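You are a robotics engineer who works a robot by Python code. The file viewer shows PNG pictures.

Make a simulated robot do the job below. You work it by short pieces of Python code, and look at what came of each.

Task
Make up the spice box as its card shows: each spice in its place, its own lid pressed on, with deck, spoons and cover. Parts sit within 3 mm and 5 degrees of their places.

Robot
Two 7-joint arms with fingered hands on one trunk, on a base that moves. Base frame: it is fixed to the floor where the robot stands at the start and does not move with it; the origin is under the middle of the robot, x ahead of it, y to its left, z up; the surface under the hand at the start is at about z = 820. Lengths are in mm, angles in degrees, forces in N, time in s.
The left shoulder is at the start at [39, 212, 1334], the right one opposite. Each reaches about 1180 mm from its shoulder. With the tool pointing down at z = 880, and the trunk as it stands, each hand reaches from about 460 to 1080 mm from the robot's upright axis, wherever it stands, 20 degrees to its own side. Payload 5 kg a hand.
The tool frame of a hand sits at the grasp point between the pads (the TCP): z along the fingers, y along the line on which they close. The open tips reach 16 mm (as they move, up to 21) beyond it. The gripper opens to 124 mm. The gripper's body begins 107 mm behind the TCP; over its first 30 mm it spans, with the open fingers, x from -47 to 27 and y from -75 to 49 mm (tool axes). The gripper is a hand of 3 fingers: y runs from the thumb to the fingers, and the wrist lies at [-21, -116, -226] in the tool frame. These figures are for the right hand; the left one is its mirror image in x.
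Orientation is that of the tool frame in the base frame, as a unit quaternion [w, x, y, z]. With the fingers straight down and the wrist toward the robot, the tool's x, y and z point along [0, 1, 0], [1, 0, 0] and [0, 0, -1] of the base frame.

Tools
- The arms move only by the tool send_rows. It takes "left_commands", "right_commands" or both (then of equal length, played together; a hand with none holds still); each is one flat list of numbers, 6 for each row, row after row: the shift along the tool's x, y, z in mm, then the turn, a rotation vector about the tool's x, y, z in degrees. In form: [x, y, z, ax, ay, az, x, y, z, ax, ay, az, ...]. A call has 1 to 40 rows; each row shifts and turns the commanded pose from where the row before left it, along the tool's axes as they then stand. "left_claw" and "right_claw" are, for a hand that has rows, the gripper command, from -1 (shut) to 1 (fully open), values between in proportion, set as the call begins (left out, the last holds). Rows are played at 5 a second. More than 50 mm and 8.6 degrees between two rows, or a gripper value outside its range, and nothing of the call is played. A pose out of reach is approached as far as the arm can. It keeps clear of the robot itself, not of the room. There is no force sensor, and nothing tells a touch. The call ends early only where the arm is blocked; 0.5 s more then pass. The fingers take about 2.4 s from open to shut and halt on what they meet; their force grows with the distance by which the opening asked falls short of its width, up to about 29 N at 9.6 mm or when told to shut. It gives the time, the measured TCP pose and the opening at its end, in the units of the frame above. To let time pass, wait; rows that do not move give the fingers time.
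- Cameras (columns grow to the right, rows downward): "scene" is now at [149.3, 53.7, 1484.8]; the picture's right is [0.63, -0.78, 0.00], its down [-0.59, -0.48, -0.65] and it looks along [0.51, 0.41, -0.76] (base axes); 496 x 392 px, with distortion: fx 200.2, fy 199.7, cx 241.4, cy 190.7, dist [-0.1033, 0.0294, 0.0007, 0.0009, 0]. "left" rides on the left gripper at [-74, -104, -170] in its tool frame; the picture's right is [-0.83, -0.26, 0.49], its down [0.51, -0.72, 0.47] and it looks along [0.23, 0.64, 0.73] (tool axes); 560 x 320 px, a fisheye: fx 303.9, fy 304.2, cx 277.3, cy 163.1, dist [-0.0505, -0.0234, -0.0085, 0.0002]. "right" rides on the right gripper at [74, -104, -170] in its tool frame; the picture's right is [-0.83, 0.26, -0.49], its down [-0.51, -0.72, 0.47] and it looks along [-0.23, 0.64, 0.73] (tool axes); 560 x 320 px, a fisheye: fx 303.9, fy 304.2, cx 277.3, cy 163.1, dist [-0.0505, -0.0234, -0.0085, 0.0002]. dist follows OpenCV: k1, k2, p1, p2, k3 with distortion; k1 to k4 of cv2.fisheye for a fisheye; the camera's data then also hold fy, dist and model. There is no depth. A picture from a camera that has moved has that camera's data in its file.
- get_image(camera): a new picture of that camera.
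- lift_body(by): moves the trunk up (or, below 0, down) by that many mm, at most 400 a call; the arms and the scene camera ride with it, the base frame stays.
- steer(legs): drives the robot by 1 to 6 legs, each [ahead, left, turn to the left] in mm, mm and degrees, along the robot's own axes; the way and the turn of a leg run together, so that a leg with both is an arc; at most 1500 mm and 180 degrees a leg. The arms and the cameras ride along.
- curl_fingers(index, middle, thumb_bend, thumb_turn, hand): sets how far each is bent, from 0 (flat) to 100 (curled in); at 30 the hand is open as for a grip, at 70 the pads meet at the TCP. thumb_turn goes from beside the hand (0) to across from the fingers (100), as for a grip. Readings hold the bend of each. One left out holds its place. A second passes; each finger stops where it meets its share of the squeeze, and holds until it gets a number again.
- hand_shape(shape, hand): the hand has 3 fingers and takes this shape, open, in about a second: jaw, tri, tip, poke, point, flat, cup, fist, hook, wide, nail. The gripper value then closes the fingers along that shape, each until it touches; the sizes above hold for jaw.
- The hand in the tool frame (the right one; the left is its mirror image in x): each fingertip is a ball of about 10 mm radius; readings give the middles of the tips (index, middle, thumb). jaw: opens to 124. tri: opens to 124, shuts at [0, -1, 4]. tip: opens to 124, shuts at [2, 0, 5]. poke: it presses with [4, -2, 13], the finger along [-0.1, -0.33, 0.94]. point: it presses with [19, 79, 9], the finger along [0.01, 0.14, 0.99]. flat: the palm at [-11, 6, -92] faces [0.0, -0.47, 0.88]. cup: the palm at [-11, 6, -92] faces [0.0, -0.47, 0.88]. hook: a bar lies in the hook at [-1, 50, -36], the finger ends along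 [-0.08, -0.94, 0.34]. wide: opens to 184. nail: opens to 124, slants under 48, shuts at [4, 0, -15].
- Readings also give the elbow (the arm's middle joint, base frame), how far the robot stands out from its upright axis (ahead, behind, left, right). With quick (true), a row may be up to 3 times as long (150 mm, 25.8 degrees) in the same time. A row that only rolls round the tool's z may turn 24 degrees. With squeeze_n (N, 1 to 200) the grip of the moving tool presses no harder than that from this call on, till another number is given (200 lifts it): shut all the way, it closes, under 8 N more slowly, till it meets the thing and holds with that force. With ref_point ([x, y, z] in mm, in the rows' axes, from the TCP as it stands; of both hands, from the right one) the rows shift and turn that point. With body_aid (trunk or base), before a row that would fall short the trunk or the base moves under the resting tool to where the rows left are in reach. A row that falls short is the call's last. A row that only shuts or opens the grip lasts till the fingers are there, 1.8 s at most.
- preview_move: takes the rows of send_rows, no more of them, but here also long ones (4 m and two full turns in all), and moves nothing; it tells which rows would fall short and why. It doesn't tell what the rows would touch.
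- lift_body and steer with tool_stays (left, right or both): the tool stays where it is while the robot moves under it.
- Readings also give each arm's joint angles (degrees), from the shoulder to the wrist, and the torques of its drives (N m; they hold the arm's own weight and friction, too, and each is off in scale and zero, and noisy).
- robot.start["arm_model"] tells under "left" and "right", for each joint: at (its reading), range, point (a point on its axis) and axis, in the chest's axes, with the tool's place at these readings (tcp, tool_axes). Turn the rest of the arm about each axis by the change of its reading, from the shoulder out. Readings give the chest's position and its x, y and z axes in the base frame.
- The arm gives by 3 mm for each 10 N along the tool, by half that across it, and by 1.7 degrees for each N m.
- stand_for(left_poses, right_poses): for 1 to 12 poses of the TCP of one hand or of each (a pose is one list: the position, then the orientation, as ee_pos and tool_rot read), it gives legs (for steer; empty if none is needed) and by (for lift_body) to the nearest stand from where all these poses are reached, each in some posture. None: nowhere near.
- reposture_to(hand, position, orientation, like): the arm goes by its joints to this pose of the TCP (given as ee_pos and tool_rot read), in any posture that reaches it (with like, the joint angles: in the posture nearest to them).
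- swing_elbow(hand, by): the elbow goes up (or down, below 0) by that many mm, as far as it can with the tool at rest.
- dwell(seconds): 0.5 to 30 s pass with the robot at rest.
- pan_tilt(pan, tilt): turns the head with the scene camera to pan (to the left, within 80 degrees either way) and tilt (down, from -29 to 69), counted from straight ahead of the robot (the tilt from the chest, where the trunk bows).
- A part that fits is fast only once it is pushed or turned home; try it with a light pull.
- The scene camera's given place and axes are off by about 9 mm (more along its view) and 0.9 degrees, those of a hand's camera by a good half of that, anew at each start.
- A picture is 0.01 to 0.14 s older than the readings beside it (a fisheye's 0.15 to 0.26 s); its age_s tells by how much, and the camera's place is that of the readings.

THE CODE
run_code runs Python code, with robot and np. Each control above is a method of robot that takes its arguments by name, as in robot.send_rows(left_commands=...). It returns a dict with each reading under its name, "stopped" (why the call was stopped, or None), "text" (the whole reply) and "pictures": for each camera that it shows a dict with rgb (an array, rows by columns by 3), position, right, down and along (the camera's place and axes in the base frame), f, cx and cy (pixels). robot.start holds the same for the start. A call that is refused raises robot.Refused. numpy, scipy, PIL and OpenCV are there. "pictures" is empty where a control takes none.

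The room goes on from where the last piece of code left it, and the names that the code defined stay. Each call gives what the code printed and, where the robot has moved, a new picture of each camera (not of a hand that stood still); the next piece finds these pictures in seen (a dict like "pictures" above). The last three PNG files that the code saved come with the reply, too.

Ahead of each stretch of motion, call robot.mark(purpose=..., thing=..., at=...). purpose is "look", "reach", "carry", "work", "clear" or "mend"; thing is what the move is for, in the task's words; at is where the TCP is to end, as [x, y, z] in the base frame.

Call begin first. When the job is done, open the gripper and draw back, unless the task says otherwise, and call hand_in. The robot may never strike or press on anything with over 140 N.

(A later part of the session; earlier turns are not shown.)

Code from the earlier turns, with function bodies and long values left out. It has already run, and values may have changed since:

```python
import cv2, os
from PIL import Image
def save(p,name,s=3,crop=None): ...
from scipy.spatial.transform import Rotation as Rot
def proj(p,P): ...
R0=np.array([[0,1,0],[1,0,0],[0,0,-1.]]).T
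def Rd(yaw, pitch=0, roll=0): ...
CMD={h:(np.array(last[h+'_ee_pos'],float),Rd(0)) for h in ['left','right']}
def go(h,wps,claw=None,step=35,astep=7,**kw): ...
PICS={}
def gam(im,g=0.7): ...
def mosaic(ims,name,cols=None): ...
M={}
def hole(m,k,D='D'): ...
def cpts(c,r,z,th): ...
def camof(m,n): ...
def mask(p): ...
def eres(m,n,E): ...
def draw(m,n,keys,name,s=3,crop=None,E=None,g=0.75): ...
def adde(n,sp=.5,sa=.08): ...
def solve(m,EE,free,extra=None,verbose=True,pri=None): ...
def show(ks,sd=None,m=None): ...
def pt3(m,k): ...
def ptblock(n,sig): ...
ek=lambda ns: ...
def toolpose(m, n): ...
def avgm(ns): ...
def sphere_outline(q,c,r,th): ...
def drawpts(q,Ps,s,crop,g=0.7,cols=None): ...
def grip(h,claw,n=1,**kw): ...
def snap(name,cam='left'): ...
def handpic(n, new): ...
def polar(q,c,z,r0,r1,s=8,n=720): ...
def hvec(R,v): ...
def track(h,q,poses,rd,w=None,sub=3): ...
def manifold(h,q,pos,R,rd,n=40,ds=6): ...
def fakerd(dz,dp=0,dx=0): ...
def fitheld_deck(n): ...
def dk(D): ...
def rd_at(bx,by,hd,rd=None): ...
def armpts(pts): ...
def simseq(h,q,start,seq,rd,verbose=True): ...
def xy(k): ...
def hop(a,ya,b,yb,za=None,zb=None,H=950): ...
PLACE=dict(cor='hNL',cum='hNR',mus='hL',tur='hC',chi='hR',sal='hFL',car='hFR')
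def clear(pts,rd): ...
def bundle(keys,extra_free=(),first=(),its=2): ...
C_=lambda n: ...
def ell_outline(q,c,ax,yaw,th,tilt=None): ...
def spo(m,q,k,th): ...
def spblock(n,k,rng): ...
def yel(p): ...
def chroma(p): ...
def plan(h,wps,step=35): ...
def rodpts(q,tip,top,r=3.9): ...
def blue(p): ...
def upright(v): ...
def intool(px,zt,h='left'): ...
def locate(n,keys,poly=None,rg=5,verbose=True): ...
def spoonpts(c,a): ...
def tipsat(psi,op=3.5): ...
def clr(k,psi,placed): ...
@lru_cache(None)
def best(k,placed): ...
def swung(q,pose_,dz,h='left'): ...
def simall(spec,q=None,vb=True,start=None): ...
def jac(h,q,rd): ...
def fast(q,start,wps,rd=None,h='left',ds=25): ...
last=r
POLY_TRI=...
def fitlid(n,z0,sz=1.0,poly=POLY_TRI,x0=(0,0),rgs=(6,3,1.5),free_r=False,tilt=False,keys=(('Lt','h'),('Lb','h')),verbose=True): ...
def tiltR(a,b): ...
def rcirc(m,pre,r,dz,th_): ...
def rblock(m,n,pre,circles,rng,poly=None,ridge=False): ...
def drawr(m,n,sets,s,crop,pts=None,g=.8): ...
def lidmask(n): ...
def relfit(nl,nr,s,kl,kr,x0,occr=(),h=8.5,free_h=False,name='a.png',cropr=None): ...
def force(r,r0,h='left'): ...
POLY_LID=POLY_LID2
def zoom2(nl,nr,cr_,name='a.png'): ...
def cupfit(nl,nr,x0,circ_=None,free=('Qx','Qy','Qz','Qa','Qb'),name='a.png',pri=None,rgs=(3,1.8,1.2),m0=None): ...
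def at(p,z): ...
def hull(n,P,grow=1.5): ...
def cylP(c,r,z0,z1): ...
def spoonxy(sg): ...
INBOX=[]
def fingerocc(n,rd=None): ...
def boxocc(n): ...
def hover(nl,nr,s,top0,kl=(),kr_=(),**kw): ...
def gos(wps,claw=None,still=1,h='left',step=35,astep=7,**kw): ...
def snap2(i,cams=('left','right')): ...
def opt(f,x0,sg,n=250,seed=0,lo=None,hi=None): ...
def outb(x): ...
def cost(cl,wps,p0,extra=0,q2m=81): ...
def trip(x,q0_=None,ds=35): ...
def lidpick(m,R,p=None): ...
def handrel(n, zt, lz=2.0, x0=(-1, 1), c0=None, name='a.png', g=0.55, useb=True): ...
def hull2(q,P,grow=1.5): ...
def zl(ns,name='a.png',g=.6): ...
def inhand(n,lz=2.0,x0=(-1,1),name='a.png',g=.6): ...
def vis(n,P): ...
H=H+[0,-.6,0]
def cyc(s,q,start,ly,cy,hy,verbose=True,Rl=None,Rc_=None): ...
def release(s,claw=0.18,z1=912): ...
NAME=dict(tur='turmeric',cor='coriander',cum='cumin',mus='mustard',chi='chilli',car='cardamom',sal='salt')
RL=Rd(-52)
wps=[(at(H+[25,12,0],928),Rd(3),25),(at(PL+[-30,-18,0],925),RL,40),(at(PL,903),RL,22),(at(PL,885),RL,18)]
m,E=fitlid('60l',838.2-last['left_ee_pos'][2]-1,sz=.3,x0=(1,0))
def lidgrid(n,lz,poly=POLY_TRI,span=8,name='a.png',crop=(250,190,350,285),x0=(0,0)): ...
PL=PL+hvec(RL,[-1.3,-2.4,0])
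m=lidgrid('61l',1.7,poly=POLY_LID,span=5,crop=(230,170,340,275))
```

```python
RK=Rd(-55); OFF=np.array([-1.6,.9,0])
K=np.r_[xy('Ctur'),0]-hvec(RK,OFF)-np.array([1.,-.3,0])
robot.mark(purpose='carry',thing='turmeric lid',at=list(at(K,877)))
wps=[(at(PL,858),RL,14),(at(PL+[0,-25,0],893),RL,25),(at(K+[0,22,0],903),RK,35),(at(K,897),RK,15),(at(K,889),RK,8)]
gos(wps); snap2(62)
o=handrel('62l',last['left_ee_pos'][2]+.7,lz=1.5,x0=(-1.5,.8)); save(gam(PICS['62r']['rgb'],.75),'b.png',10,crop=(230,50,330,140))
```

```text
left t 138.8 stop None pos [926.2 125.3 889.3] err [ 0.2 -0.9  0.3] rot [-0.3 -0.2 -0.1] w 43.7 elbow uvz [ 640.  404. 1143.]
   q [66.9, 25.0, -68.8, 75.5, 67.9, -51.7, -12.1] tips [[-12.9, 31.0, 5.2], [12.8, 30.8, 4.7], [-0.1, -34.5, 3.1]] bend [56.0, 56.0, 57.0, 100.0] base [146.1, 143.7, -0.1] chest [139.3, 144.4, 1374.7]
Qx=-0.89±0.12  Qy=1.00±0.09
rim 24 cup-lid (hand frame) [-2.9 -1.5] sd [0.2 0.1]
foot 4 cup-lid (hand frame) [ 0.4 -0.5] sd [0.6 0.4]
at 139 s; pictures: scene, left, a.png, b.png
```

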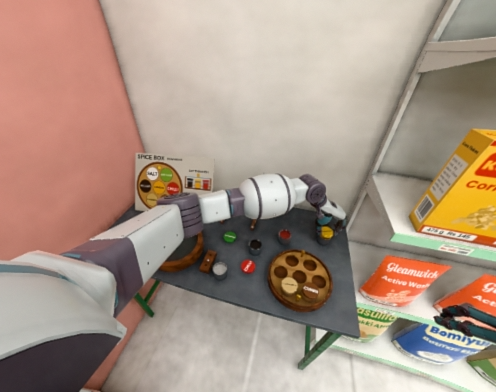

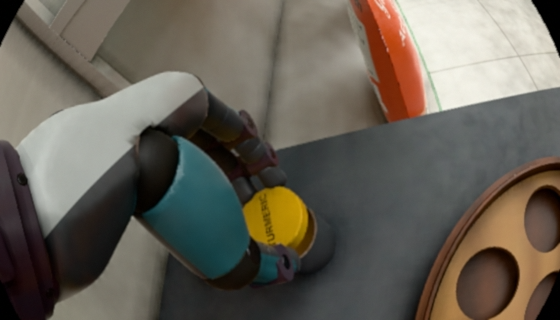

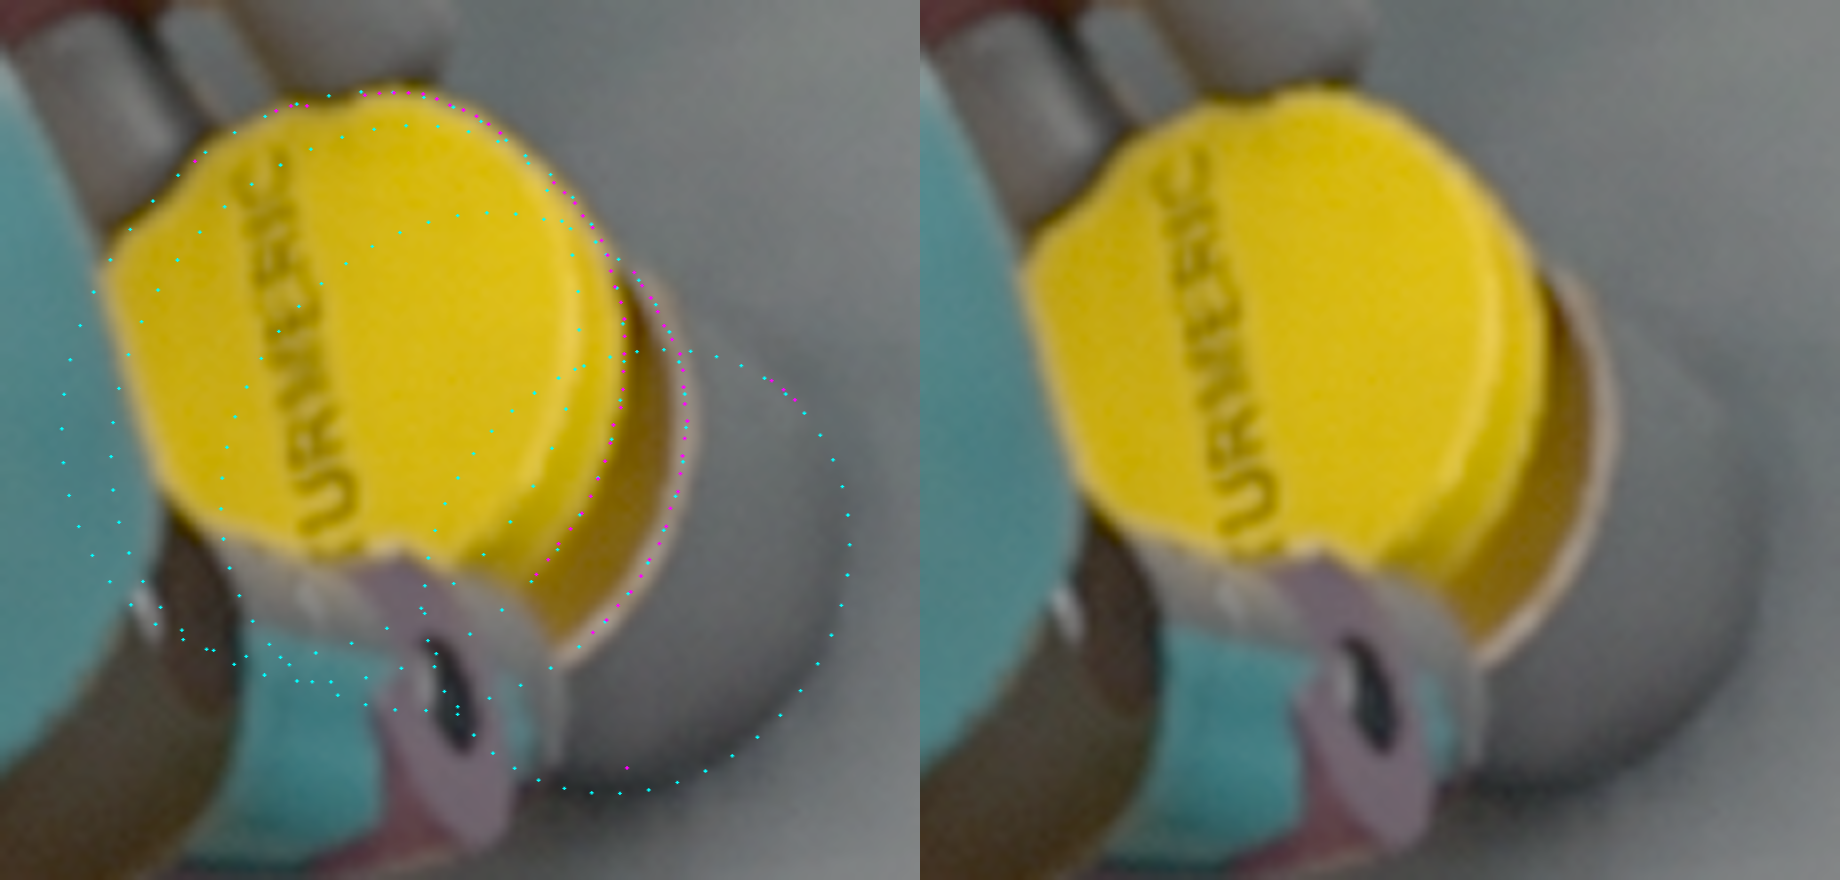

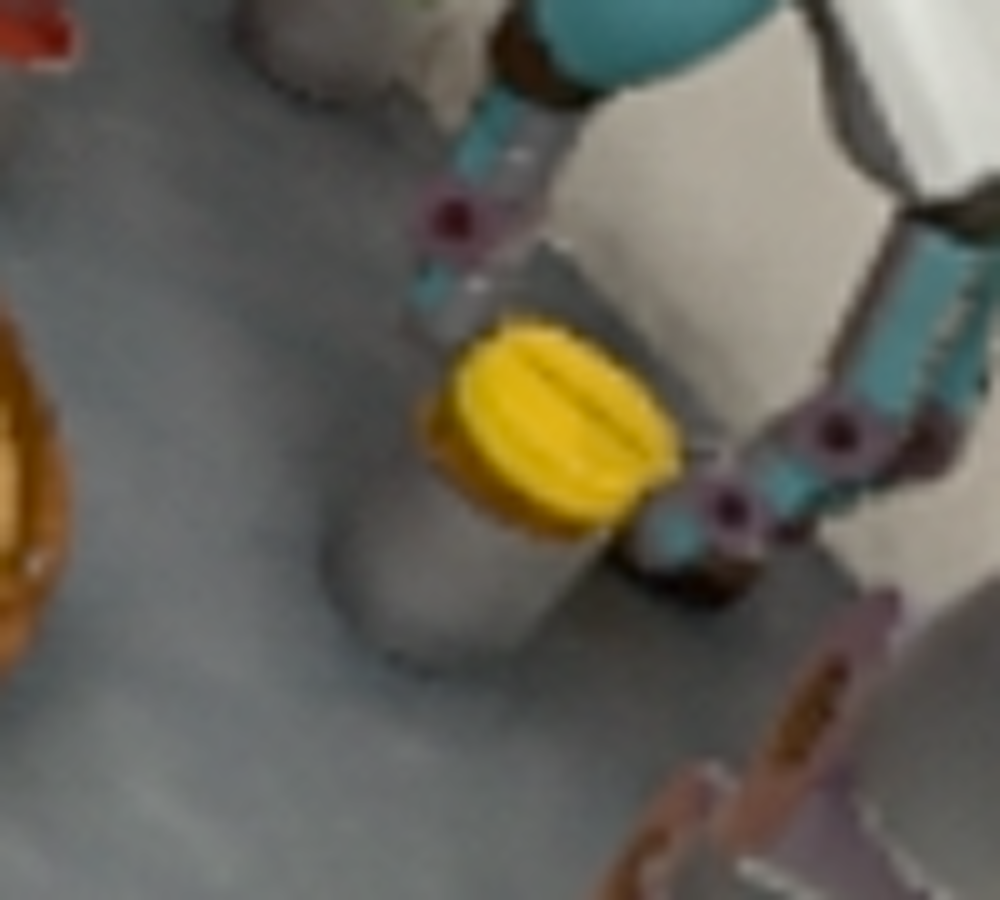

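```python
def relfit2(nl,nr,s,kl,kr_,top0,name='a.png'):
    ks=[k for k in dk('E') if k[1] not in [PLACE[x] for x in INBOX]]
    for n,ex in ((nl,kl),(nr,kr_)):
        adde(n,1.2,.2)
        PICS[n]['occ']=boxocc(n)+[hull(n,cylP(top0,27.5,top0[2]-9,top0[2]),1.5)]+(fingerocc(n) if n==nr else [])
        if n==nl: PICS[n]['poly']=POLY_LID
        tp_=locate(n,ks+list(ex)+([('Cr',s)] if n==nl else []),rg=4)
        if n==nl: tp,tR=tp_; print('true-cmd',(tp-CMD['left'][0]).round(1),'tilt',Rot.from_matrix(tR@CMD['left'][1].T).as_rotvec(degrees=True).round(1)); PICS[n]['occ']=[]
        else: PICS[n]['occ']=[]
    m=dict(M); m.update(Qx=top0[0],Qy=top0[1],Qz=top0[2],Qa=0.,Qb=0.,Kx=M['C'+s+'x'],Ky=M['C'+s+'y'],Kz=M['Cz'],Ka=0.,Kb=0.)
    LC=[(27.0,0,'far'),(27.3,-8.5,'near')]
    for rg in (3,1.8,1.2):
        ex=[];pts={}
        for n in (nl,nr):
            f,p1=rblock(m,n,'Q',LC,rg); ex.append(f); pts[n]=p1
        sd=solve(m,{},['Qx','Qy','Qz','Qa','Qb'],ex,verbose=False,pri={'Qa':(0,1),'Qb':(0,1),'Qz':(top0[2],3)})
    show(['Qx','Qy','Qz','Qa','Qb'],sd,m); d=np.array([m['Kx']-m['Qx'],m['Ky']-m['Qy'],0])
    print('cup-lid base',d.round(1),'hand',(R0@tR.T@d).round(1),[np.std(f(m)).round(2) for f in ex],'lid in hand',(R0@tR.T@(np.array([m['Qx'],m['Qy'],m['Qz']])-tp)).round(1))
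    ims=[drawr(m,nl,[('Q',LC),('K',[(25.2,0,0)])],8,(230,175,340,275),pts[nl])]
    c=proj(C_(nr),np.array([[m['Qx'],m['Qy'],m['Qz']]]))[0].astype(int); c=np.maximum(c,[28,22])
    ims.append(drawr(m,nr,[('Q',LC),('K',[(25.2,0,0),(25.8,-43.5,0)])],16,(c[0]-28,c[1]-18,c[0]+27,c[1]+32),pts[nr]))
    mosaic(ims,name); return m
m=relfit2('62l','62r','tur',[],[('Cr','sal'),('Cr','mus'),('Cr','chi'),('Cr','car')],np.r_[xy('Ctur')+[2,-1],892])
```

```text
{'62l': (61, 0.21)}
true-cmd [ 2.1 -0.7  3.2] tilt [-0.4 -0.3  0.1]
{'62r': (119, 0.25)}
Qx=929.96±0.26  Qy=125.60±0.20  Qz=891.14±0.42  Qa=-1.61±0.58  Qb=-0.61±0.64
cup-lid base [-3.1  2.1  0. ] hand [-3.5 -1.4  0. ] [np.float64(0.58), np.float64(0.62)] lid in hand [ 0.9  1.6 -1.1]
at 139 s; pictures: a.png
```

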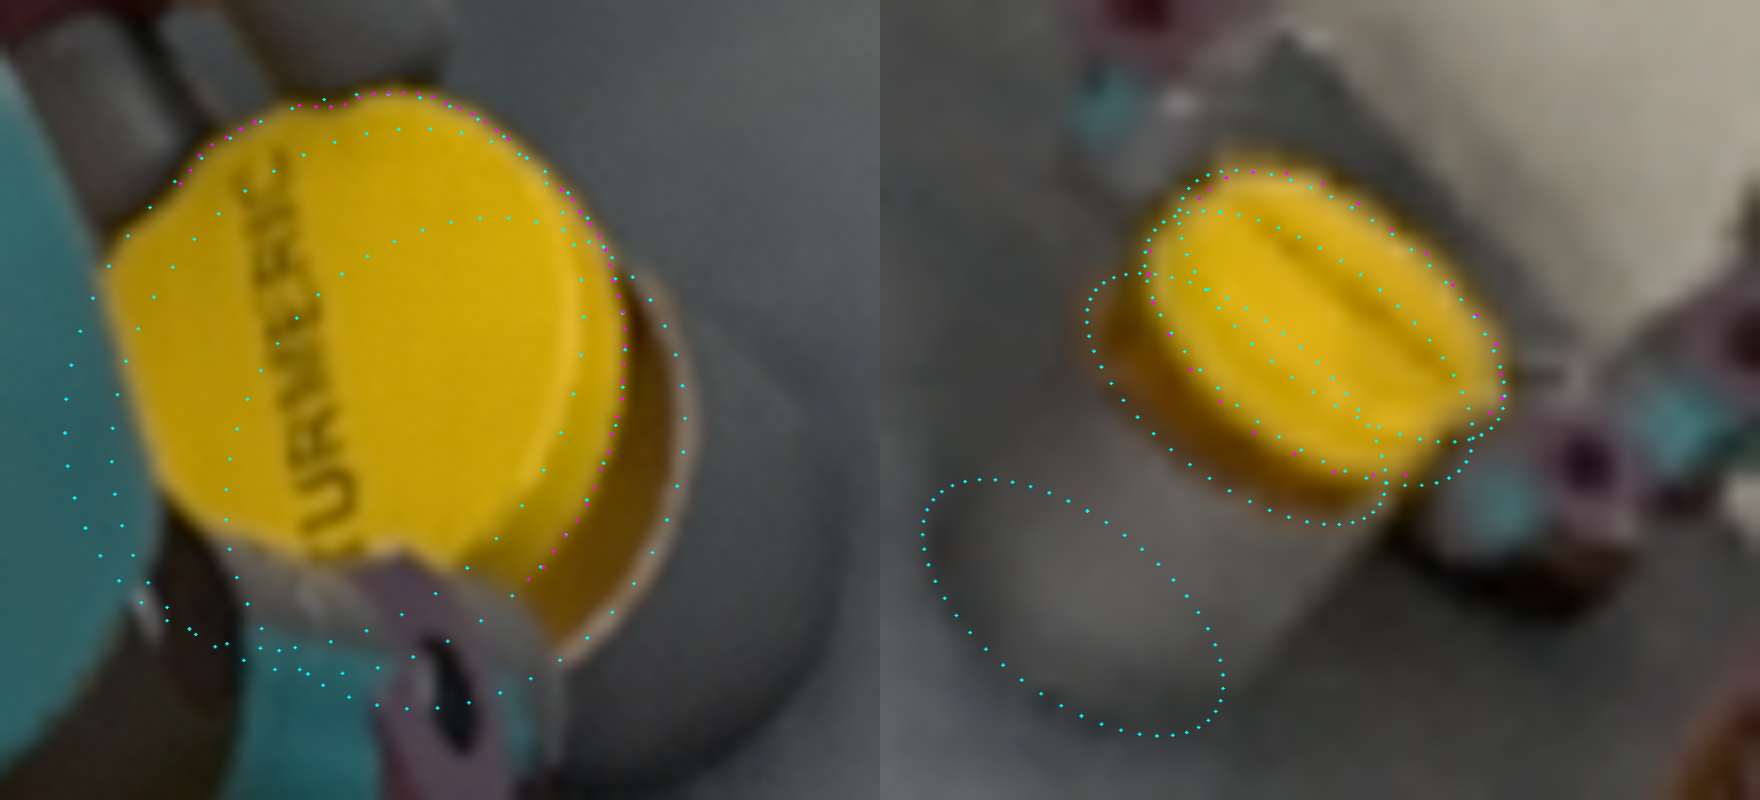

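```python
K=K+[-2.9,2.0,0]
gos([(at(K,884),RK,4)]); snap2(63)
o=handrel('63l',last['left_ee_pos'][2]+1,lz=1.2,x0=(-1,1),name='b.png')
m=relfit2('63l','63r','tur',[],[('Cr','sal'),('Cr','mus'),('Cr','chi'),('Cr','car')],np.r_[xy('Ctur'),886])
```

```text
left t 139.6 stop None pos [922.3 127.4 884.4] err [-0.8 -0.8  0.4] rot [-0.3 -0.2 -0.1] w 43.7 elbow uvz [ 638.  408. 1140.]
   q [66.4, 25.3, -68.8, 75.9, 67.6, -51.4, -12.1] tips [[-12.9, 31.0, 5.2], [12.8, 30.8, 4.7], [-0.1, -34.5, 3.1]] bend [56.0, 56.0, 57.0, 100.0] base [146.1, 143.7, -0.1] chest [139.5, 144.1, 1374.7]
Qx=-0.85±0.12  Qy=1.04±0.09
rim 0 cup-lid (hand frame) [0. 0.] sd [5. 5.]
foot 20 cup-lid (hand frame) [2.1 0.3] sd [0.2 0.2]
{'63l': (54, 0.27)}
true-cmd [ 1.  -0.5  0.6] tilt [-0.4 -0.2 -0.1]
{'63r': (120, 0.29)}
Qx=924.65±0.27  Qy=128.65±0.20  Qz=885.75±0.43  Qa=-1.28±0.60  Qb=-1.28±0.64
cup-lid base [ 2.2 -1.   0. ] hand [ 2.1  1.2 -0. ] [np.float64(0.57), np.float64(0.64)] lid in hand [-0.6  1.   1.1]
at 140 s; pictures: scene, left, b.png, a.png
```

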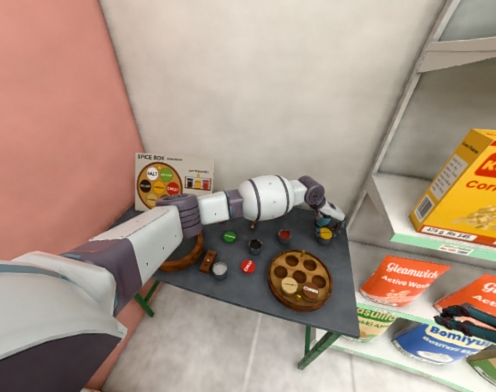

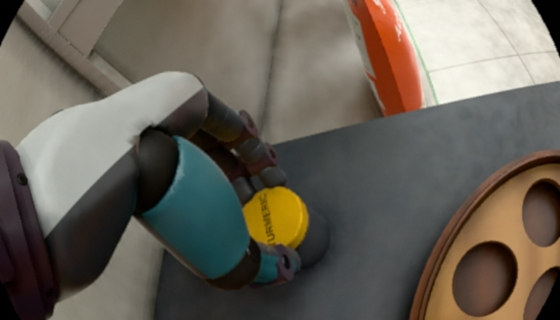

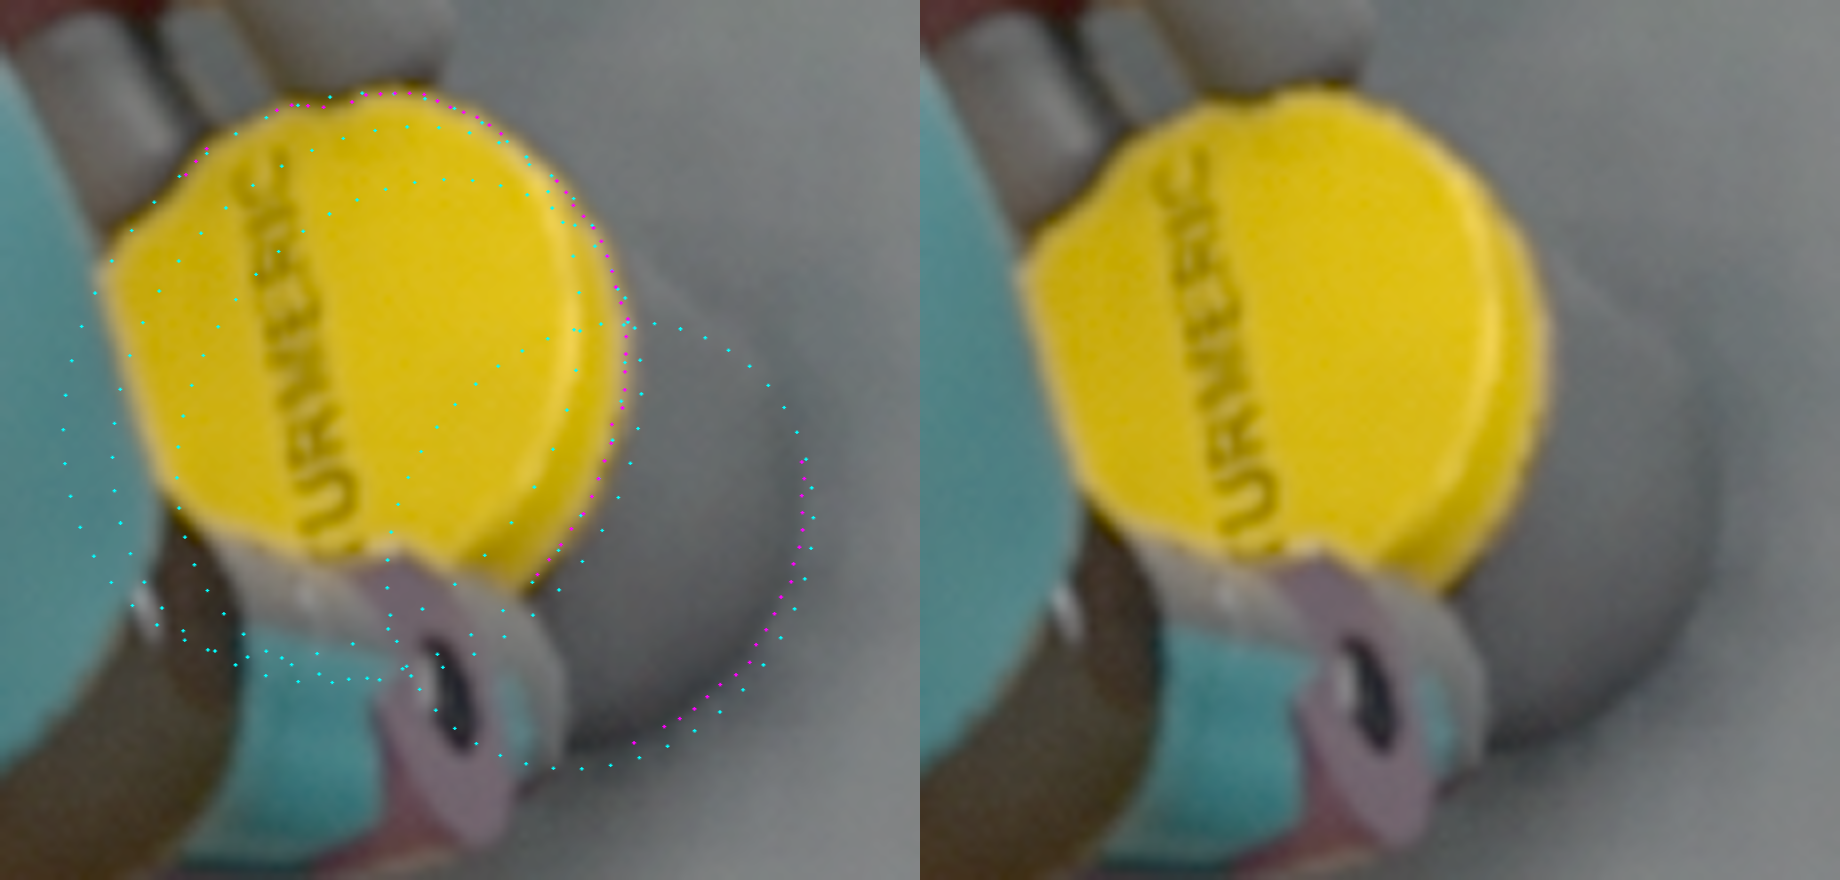

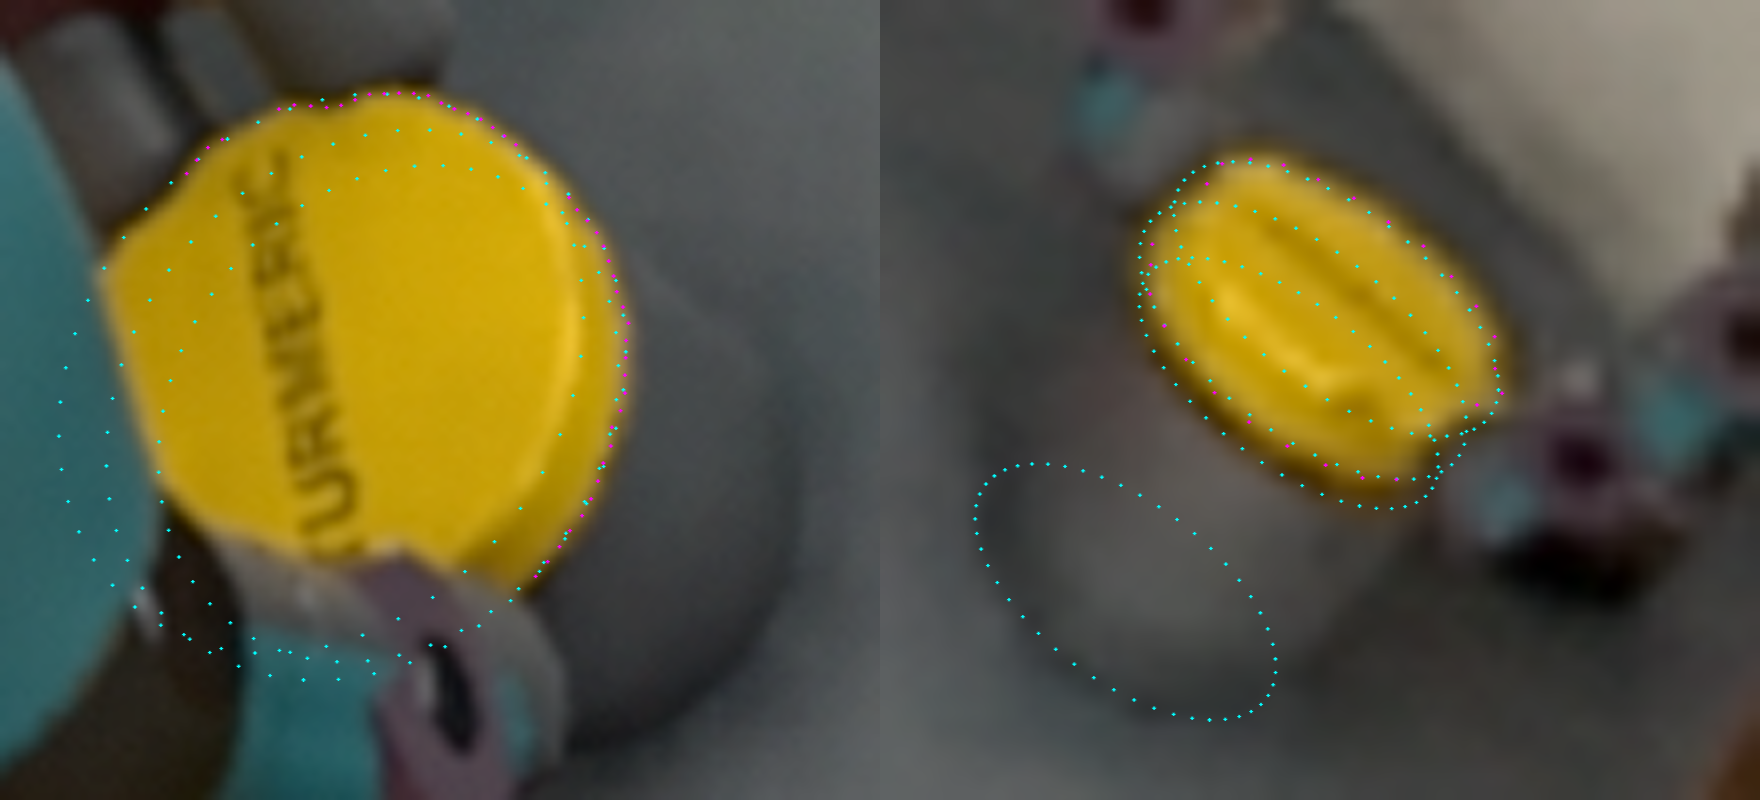

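```python
K=K+[2.1,-.9,0]; rfree=last
robot.mark(purpose='work',thing='turmeric lid',at=list(at(K,877)))
gos([(at(K,883.5),RK,4),(at(K,875),RK,4)],still=2)
print(force(last,rfree)); snap2(64)
m=relfit2('64l','64r','tur',[],[('Cr','sal'),('Cr','mus'),('Cr','chi'),('Cr','car')],np.r_[xy('Ctur'),879])
```

```text
left t 140.9 stop None pos [924.5 126.2 878.1] err [-0.7 -1.1  3.1] rot [-0.3 -0.2 -0.1] w 43.6 elbow uvz [ 636.  403. 1137.]
   q [66.0, 24.8, -68.8, 74.9, 67.6, -50.9, -12.7] tips [[-12.9, 31.0, 5.2], [12.8, 30.8, 4.7], [-0.1, -34.5, 3.1]] bend [56.0, 56.0, 57.0, 100.0] base [146.1, 143.7, -0.1] chest [138.2, 143.6, 1375.0]
(array([0.9, 0.3, 3.6]), array([ 0.1, -0.1, -0.1, -0.1, -0. , -0.2,  0.1]))
{'64l': (44, 0.24)}
true-cmd [ 0.2 -1.6  3.1] tilt [-0.4 -0.2 -0.1]
{'64r': (127, 0.28)}
Qx=926.14±0.26  Qy=126.66±0.20  Qz=879.22±0.42  Qa=-0.67±0.62  Qb=-0.68±0.64
cup-lid base [0.7 1.  0. ] hand [-0.4  1.2  0. ] [np.float64(0.42), np.float64(0.5)] lid in hand [-0.4  1.2  1.2]
at 141 s; pictures: scene, left, a.png
```

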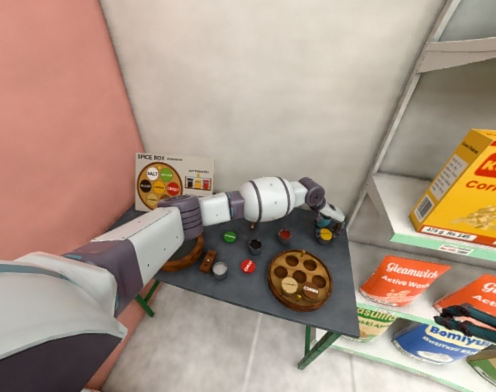

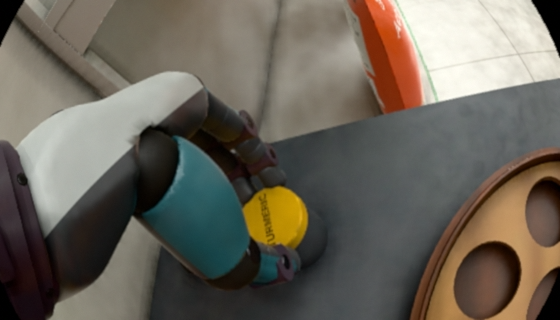

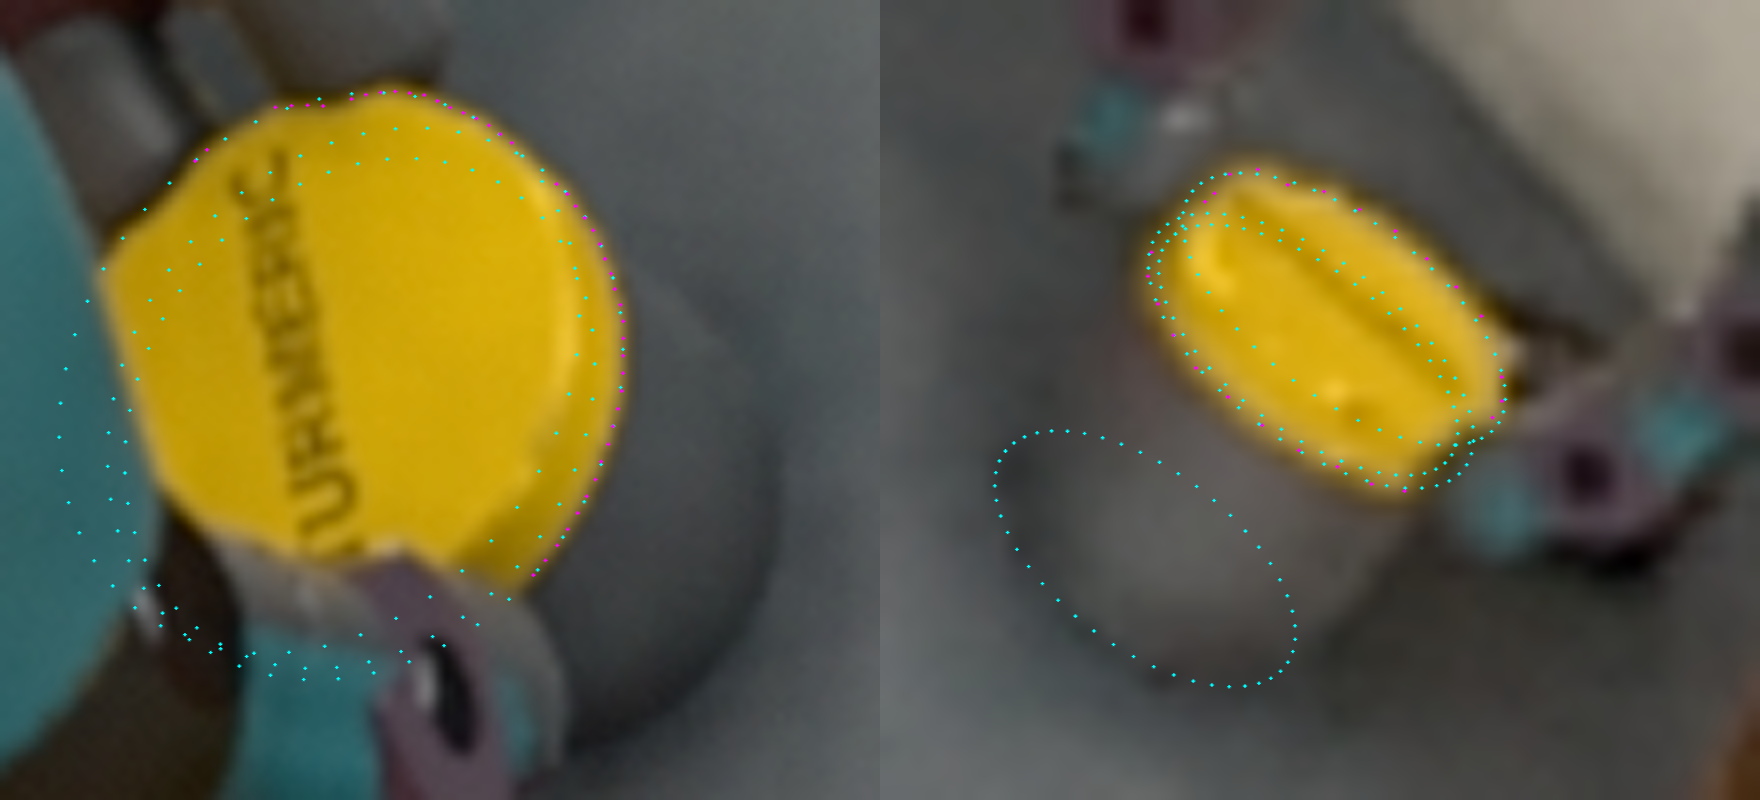

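```python
def presslift(s,i,K,RK,zp=865.5,lz=1.5):
    go('left',[(at(K,zp),RK,5)]); print(force(last,rfree))
    robot.mark(purpose='carry',thing=NAME[s]+' cup with its lid',at=list(at(K,893)))
    gos([(at(K,893),RK,10)]); snap2(i)
    return inhand('%dl'%i,lz=lz)
mi=presslift('tur',65,K,RK); save(gam(PICS['65r']['rgb'],.75),'b.png',8,crop=(230,50,330,140))
```

```text
left t 141.6 stop None pos [925.6 126.5 876.6] err [ 0.4 -0.8 11.1] rot [-0.1 -0.3 -0.1] w 43.5 elbow uvz [ 638.  403. 1139.]
   q [65.9, 24.4, -68.8, 74.2, 67.7, -50.9, -13.3] tips [[-12.6, 31.0, 5.4], [13.5, 31.0, 4.0], [-0.1, -34.5, 3.1]] bend [56.0, 57.0, 57.0, 100.0] base [146.0, 143.7, -0.1] chest [135.8, 144.3, 1374.2]
(array([-1.5,  0.3, 17. ]), array([ 1.1, -0.5, -1.3, -0.6,  0. , -1.2, -0.1]))
left t 143.6 stop None pos [925.6 126.9 893. ] err [ 0.4 -0.4  0. ] rot [-0.1 -0.1 -0.1] w 43.5 elbow uvz [ 643.  406. 1144.]
   q [66.8, 25.0, -68.3, 75.9, 67.4, -52.6, -11.9] tips [[-13.1, 31.1, 5.3], [12.9, 31.1, 4.6], [-0.1, -34.5, 3.1]] bend [56.0, 56.0, 57.0, 100.0] base [146.1, 143.7, -0.1] chest [138.9, 143.0, 1374.4]
Qx=-0.90±0.15  Qy=1.05±0.10  Qa=-0.21±0.43  Qb=-0.36±0.51
bottom [ -0.7   1.4 -51.1] 47
at 144 s; pictures: scene, left, a.png, b.png
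```

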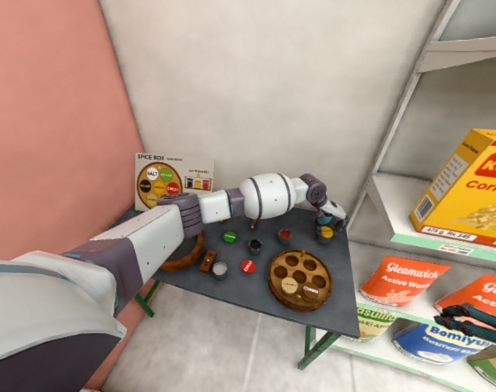

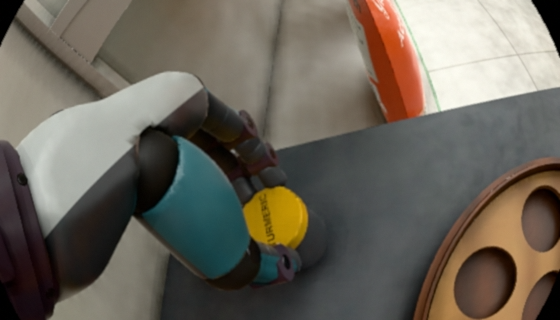

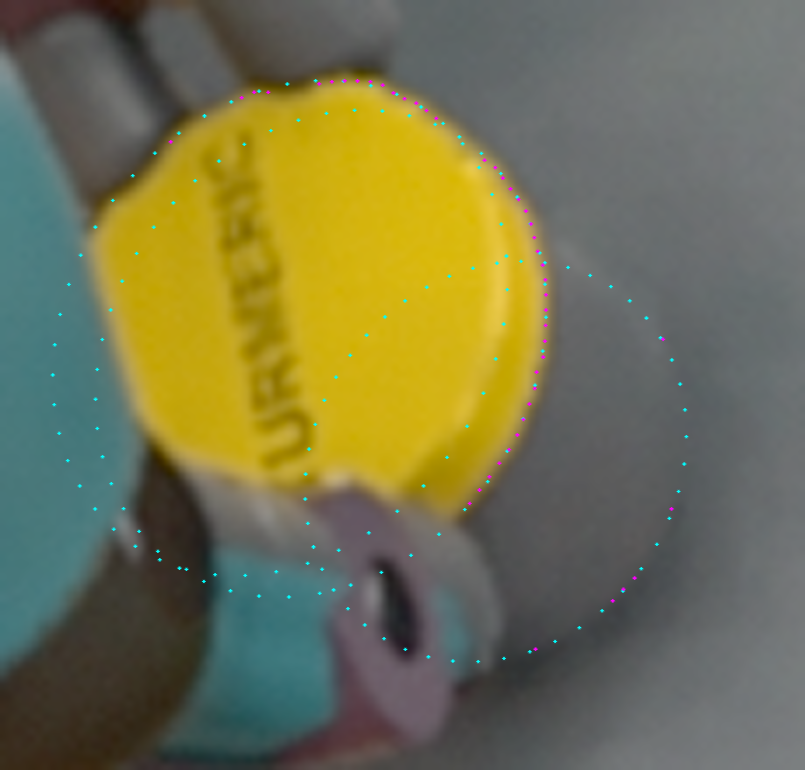

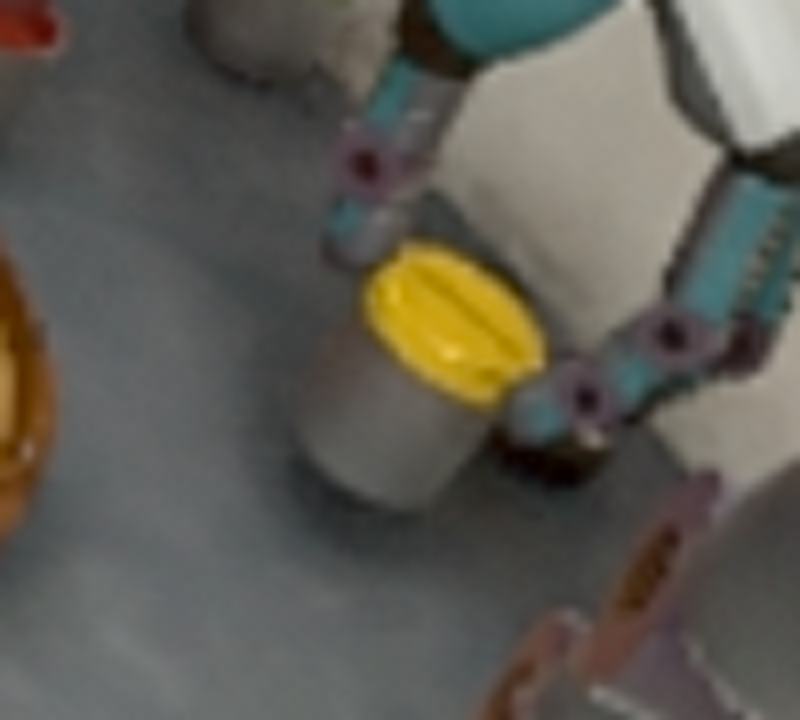

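```python
RH=Rd(-57); OFF=np.r_[mi['bot'][:2],0]; BIAS=np.array([1.5,-1.0,0])
H=np.r_[hole(M,'hC','E'),0]-hvec(RH,OFF)-BIAS
wps=[(at(K+[-5,0,0],925),RK,20),(at(K+[-40,6,0],953),RK,28),(at(H+[35,-7,0],955),RH,40),(at(H+[5,-1,0],945),RH,20),(at(H,930),RH,15),(at(H,914),RH,15),(at(H,906),RH,8)]
print(fast(last['left_joint angles'],CMD['left'],wps+[(at(H,884),RH)])[:2])
robot.mark(purpose='carry',thing='turmeric cup',at=list(at(H,884)))
gos(wps,still=3); snap2(66)
m=hover('66l','66r','tur',np.r_[hole(M,'hC','E'),908.5],kl=[],kr_=[('Cr','sal'),('Cr','chi'),('Cr','mus'),('Cr','car')])
```

```text
(array([ 55.4,  44.5, -70.5, 113.7,  52.3, -53.4,   8.6]), {'jl': 27, 'q2': 45, 'lsh': 213, 'rsh': 190, 'wall': 293, 'tab': 156, 'body': 187})
left t 148.0 stop None pos [698.7 172.4 904.5] err [ 0.  -0.8 -1.5] rot [-0.  -0.3  0.1] w 43.5 elbow uvz [ 563.  566. 1136.]
   q [57.3, 45.0, -70.4, 115.4, 53.2, -54.7, 9.8] tips [[-13.1, 31.1, 5.3], [12.9, 31.1, 4.6], [-0.1, -34.5, 3.1]] bend [56.0, 56.0, 57.0, 100.0] base [146.1, 143.7, -0.1] chest [139.4, 143.0, 1373.9]
{'66l': (70, 0.15)}
true-cmd [ 0.2 -1.8  0.8] tilt [-0.2 -0.2 -0.1]
{'66r': (77, 0.28)}
Qx=700.31±0.17  Qy=172.04±0.16  Qz=906.57±0.27  Qa=-0.53±0.20  Qb=-1.07±0.33
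[(75, np.float64(0.54)), (34, np.float64(0.56))]
bottom [700.8 173.  854. ]
bottom-hole [-0.1 -0.6] top-hole [-0.6 -1.5]
hand-frame top [ 0.3  1.5 -0.2] bottom [ -0.5   2.4 -52.8]
at 148 s; pictures: scene, left, a.png
```

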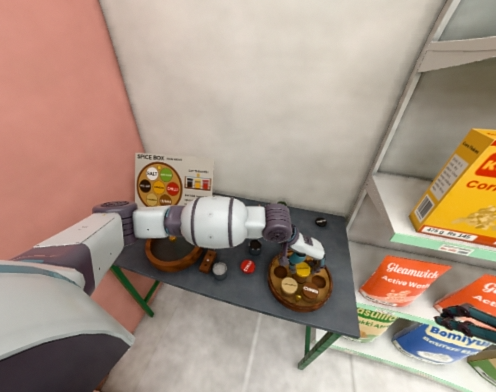

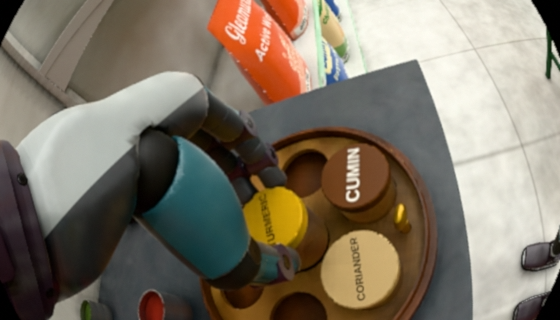

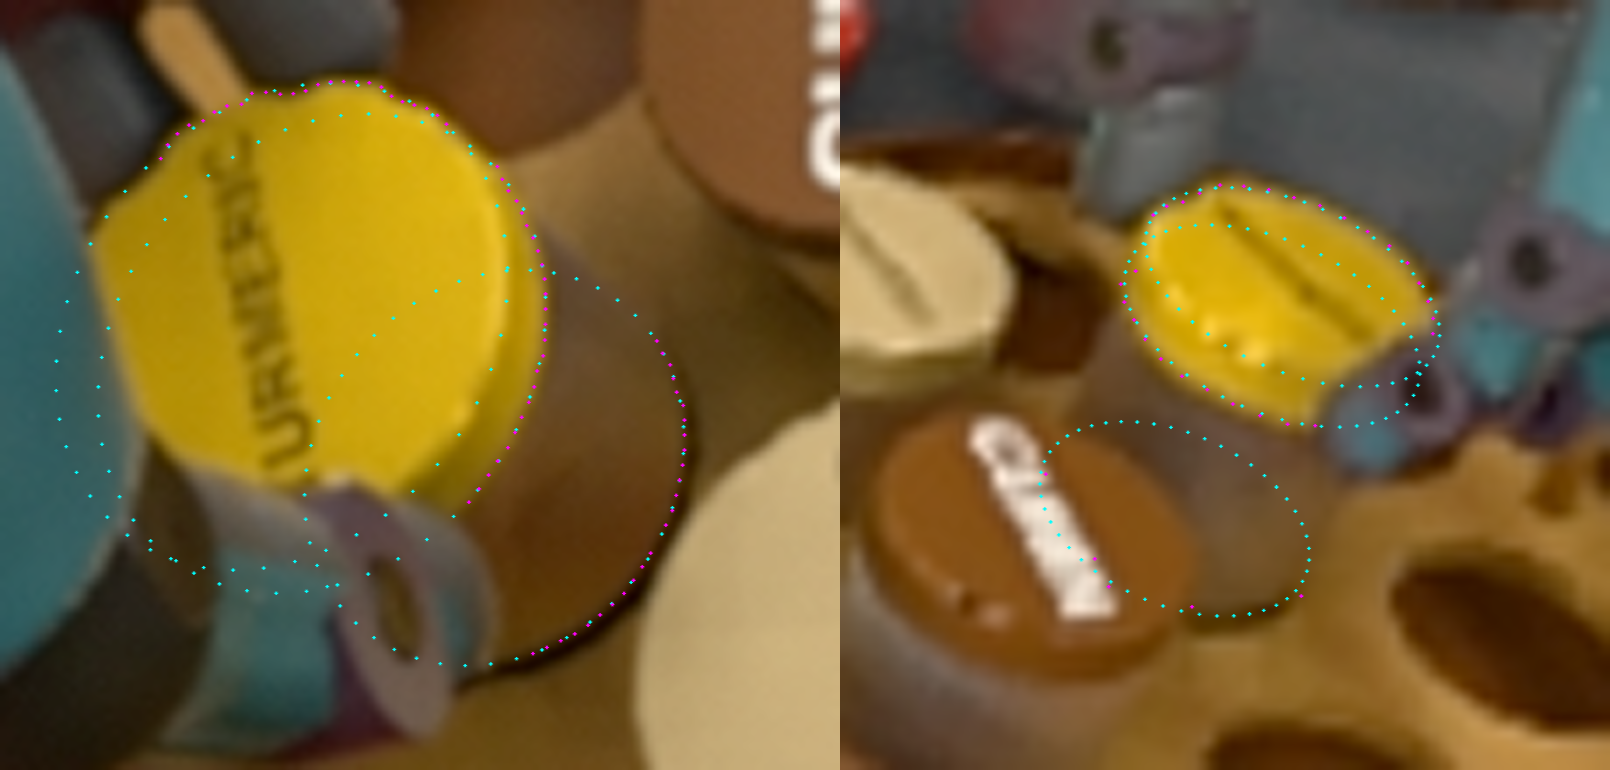

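```python
rfree=last; H=H+[.4,1.0,0]
gos([(at(H,898),RH,4),(at(H,883.5),RH,7.5)])
print(force(last,rfree)); snap2(67)
m=hover('67l','67r','tur',np.r_[hole(M,'hC','E'),887.5],kl=[],kr_=[('Cr','sal'),('Cr','chi'),('Cr','mus'),('Cr','car')],circ_=[(27.0,0,'far'),(27.3,'Qh','near')])
```

```text
left t 149.4 stop None pos [699.2 175.  886.5] err [0.1 0.8 3. ] rot [-0.2 -0.3 -0. ] w 43.4 elbow uvz [ 557.  566. 1131.]
   q [55.9, 44.7, -70.9, 113.8, 52.3, -53.0, 8.8] tips [[-12.9, 30.1, 5.4], [12.9, 31.1, 4.6], [-0.1, -34.5, 3.1]] bend [56.0, 56.0, 57.0, 100.0] base [146.1, 143.7, -0.1] chest [138.6, 143.2, 1374.0]
(array([0.4, 0.1, 3.6]), array([-0.4, -0.1,  0.5, -0. , -0. , -0.3,  0.1]))
{'67l': (52, 0.18)}
true-cmd [ 1.4 -1.1  3.3] tilt [-0.2 -0.3 -0.2]
{'67r': (70, 0.32)}
Qx=701.87±0.20  Qy=174.03±0.18  Qz=887.07±0.32  Qa=-0.89±0.69  Qb=-0.25±0.70
[(44, np.float64(0.56)), (29, np.float64(0.37))]
bottom [702.7 174.3 834.5]
bottom-hole [1.8 0.7] top-hole [0.9 0.5]
hand-frame top [0.  1.7 0.2] bottom [ -0.1   2.3 -52.4]
at 149 s; pictures: scene, left, a.png
```

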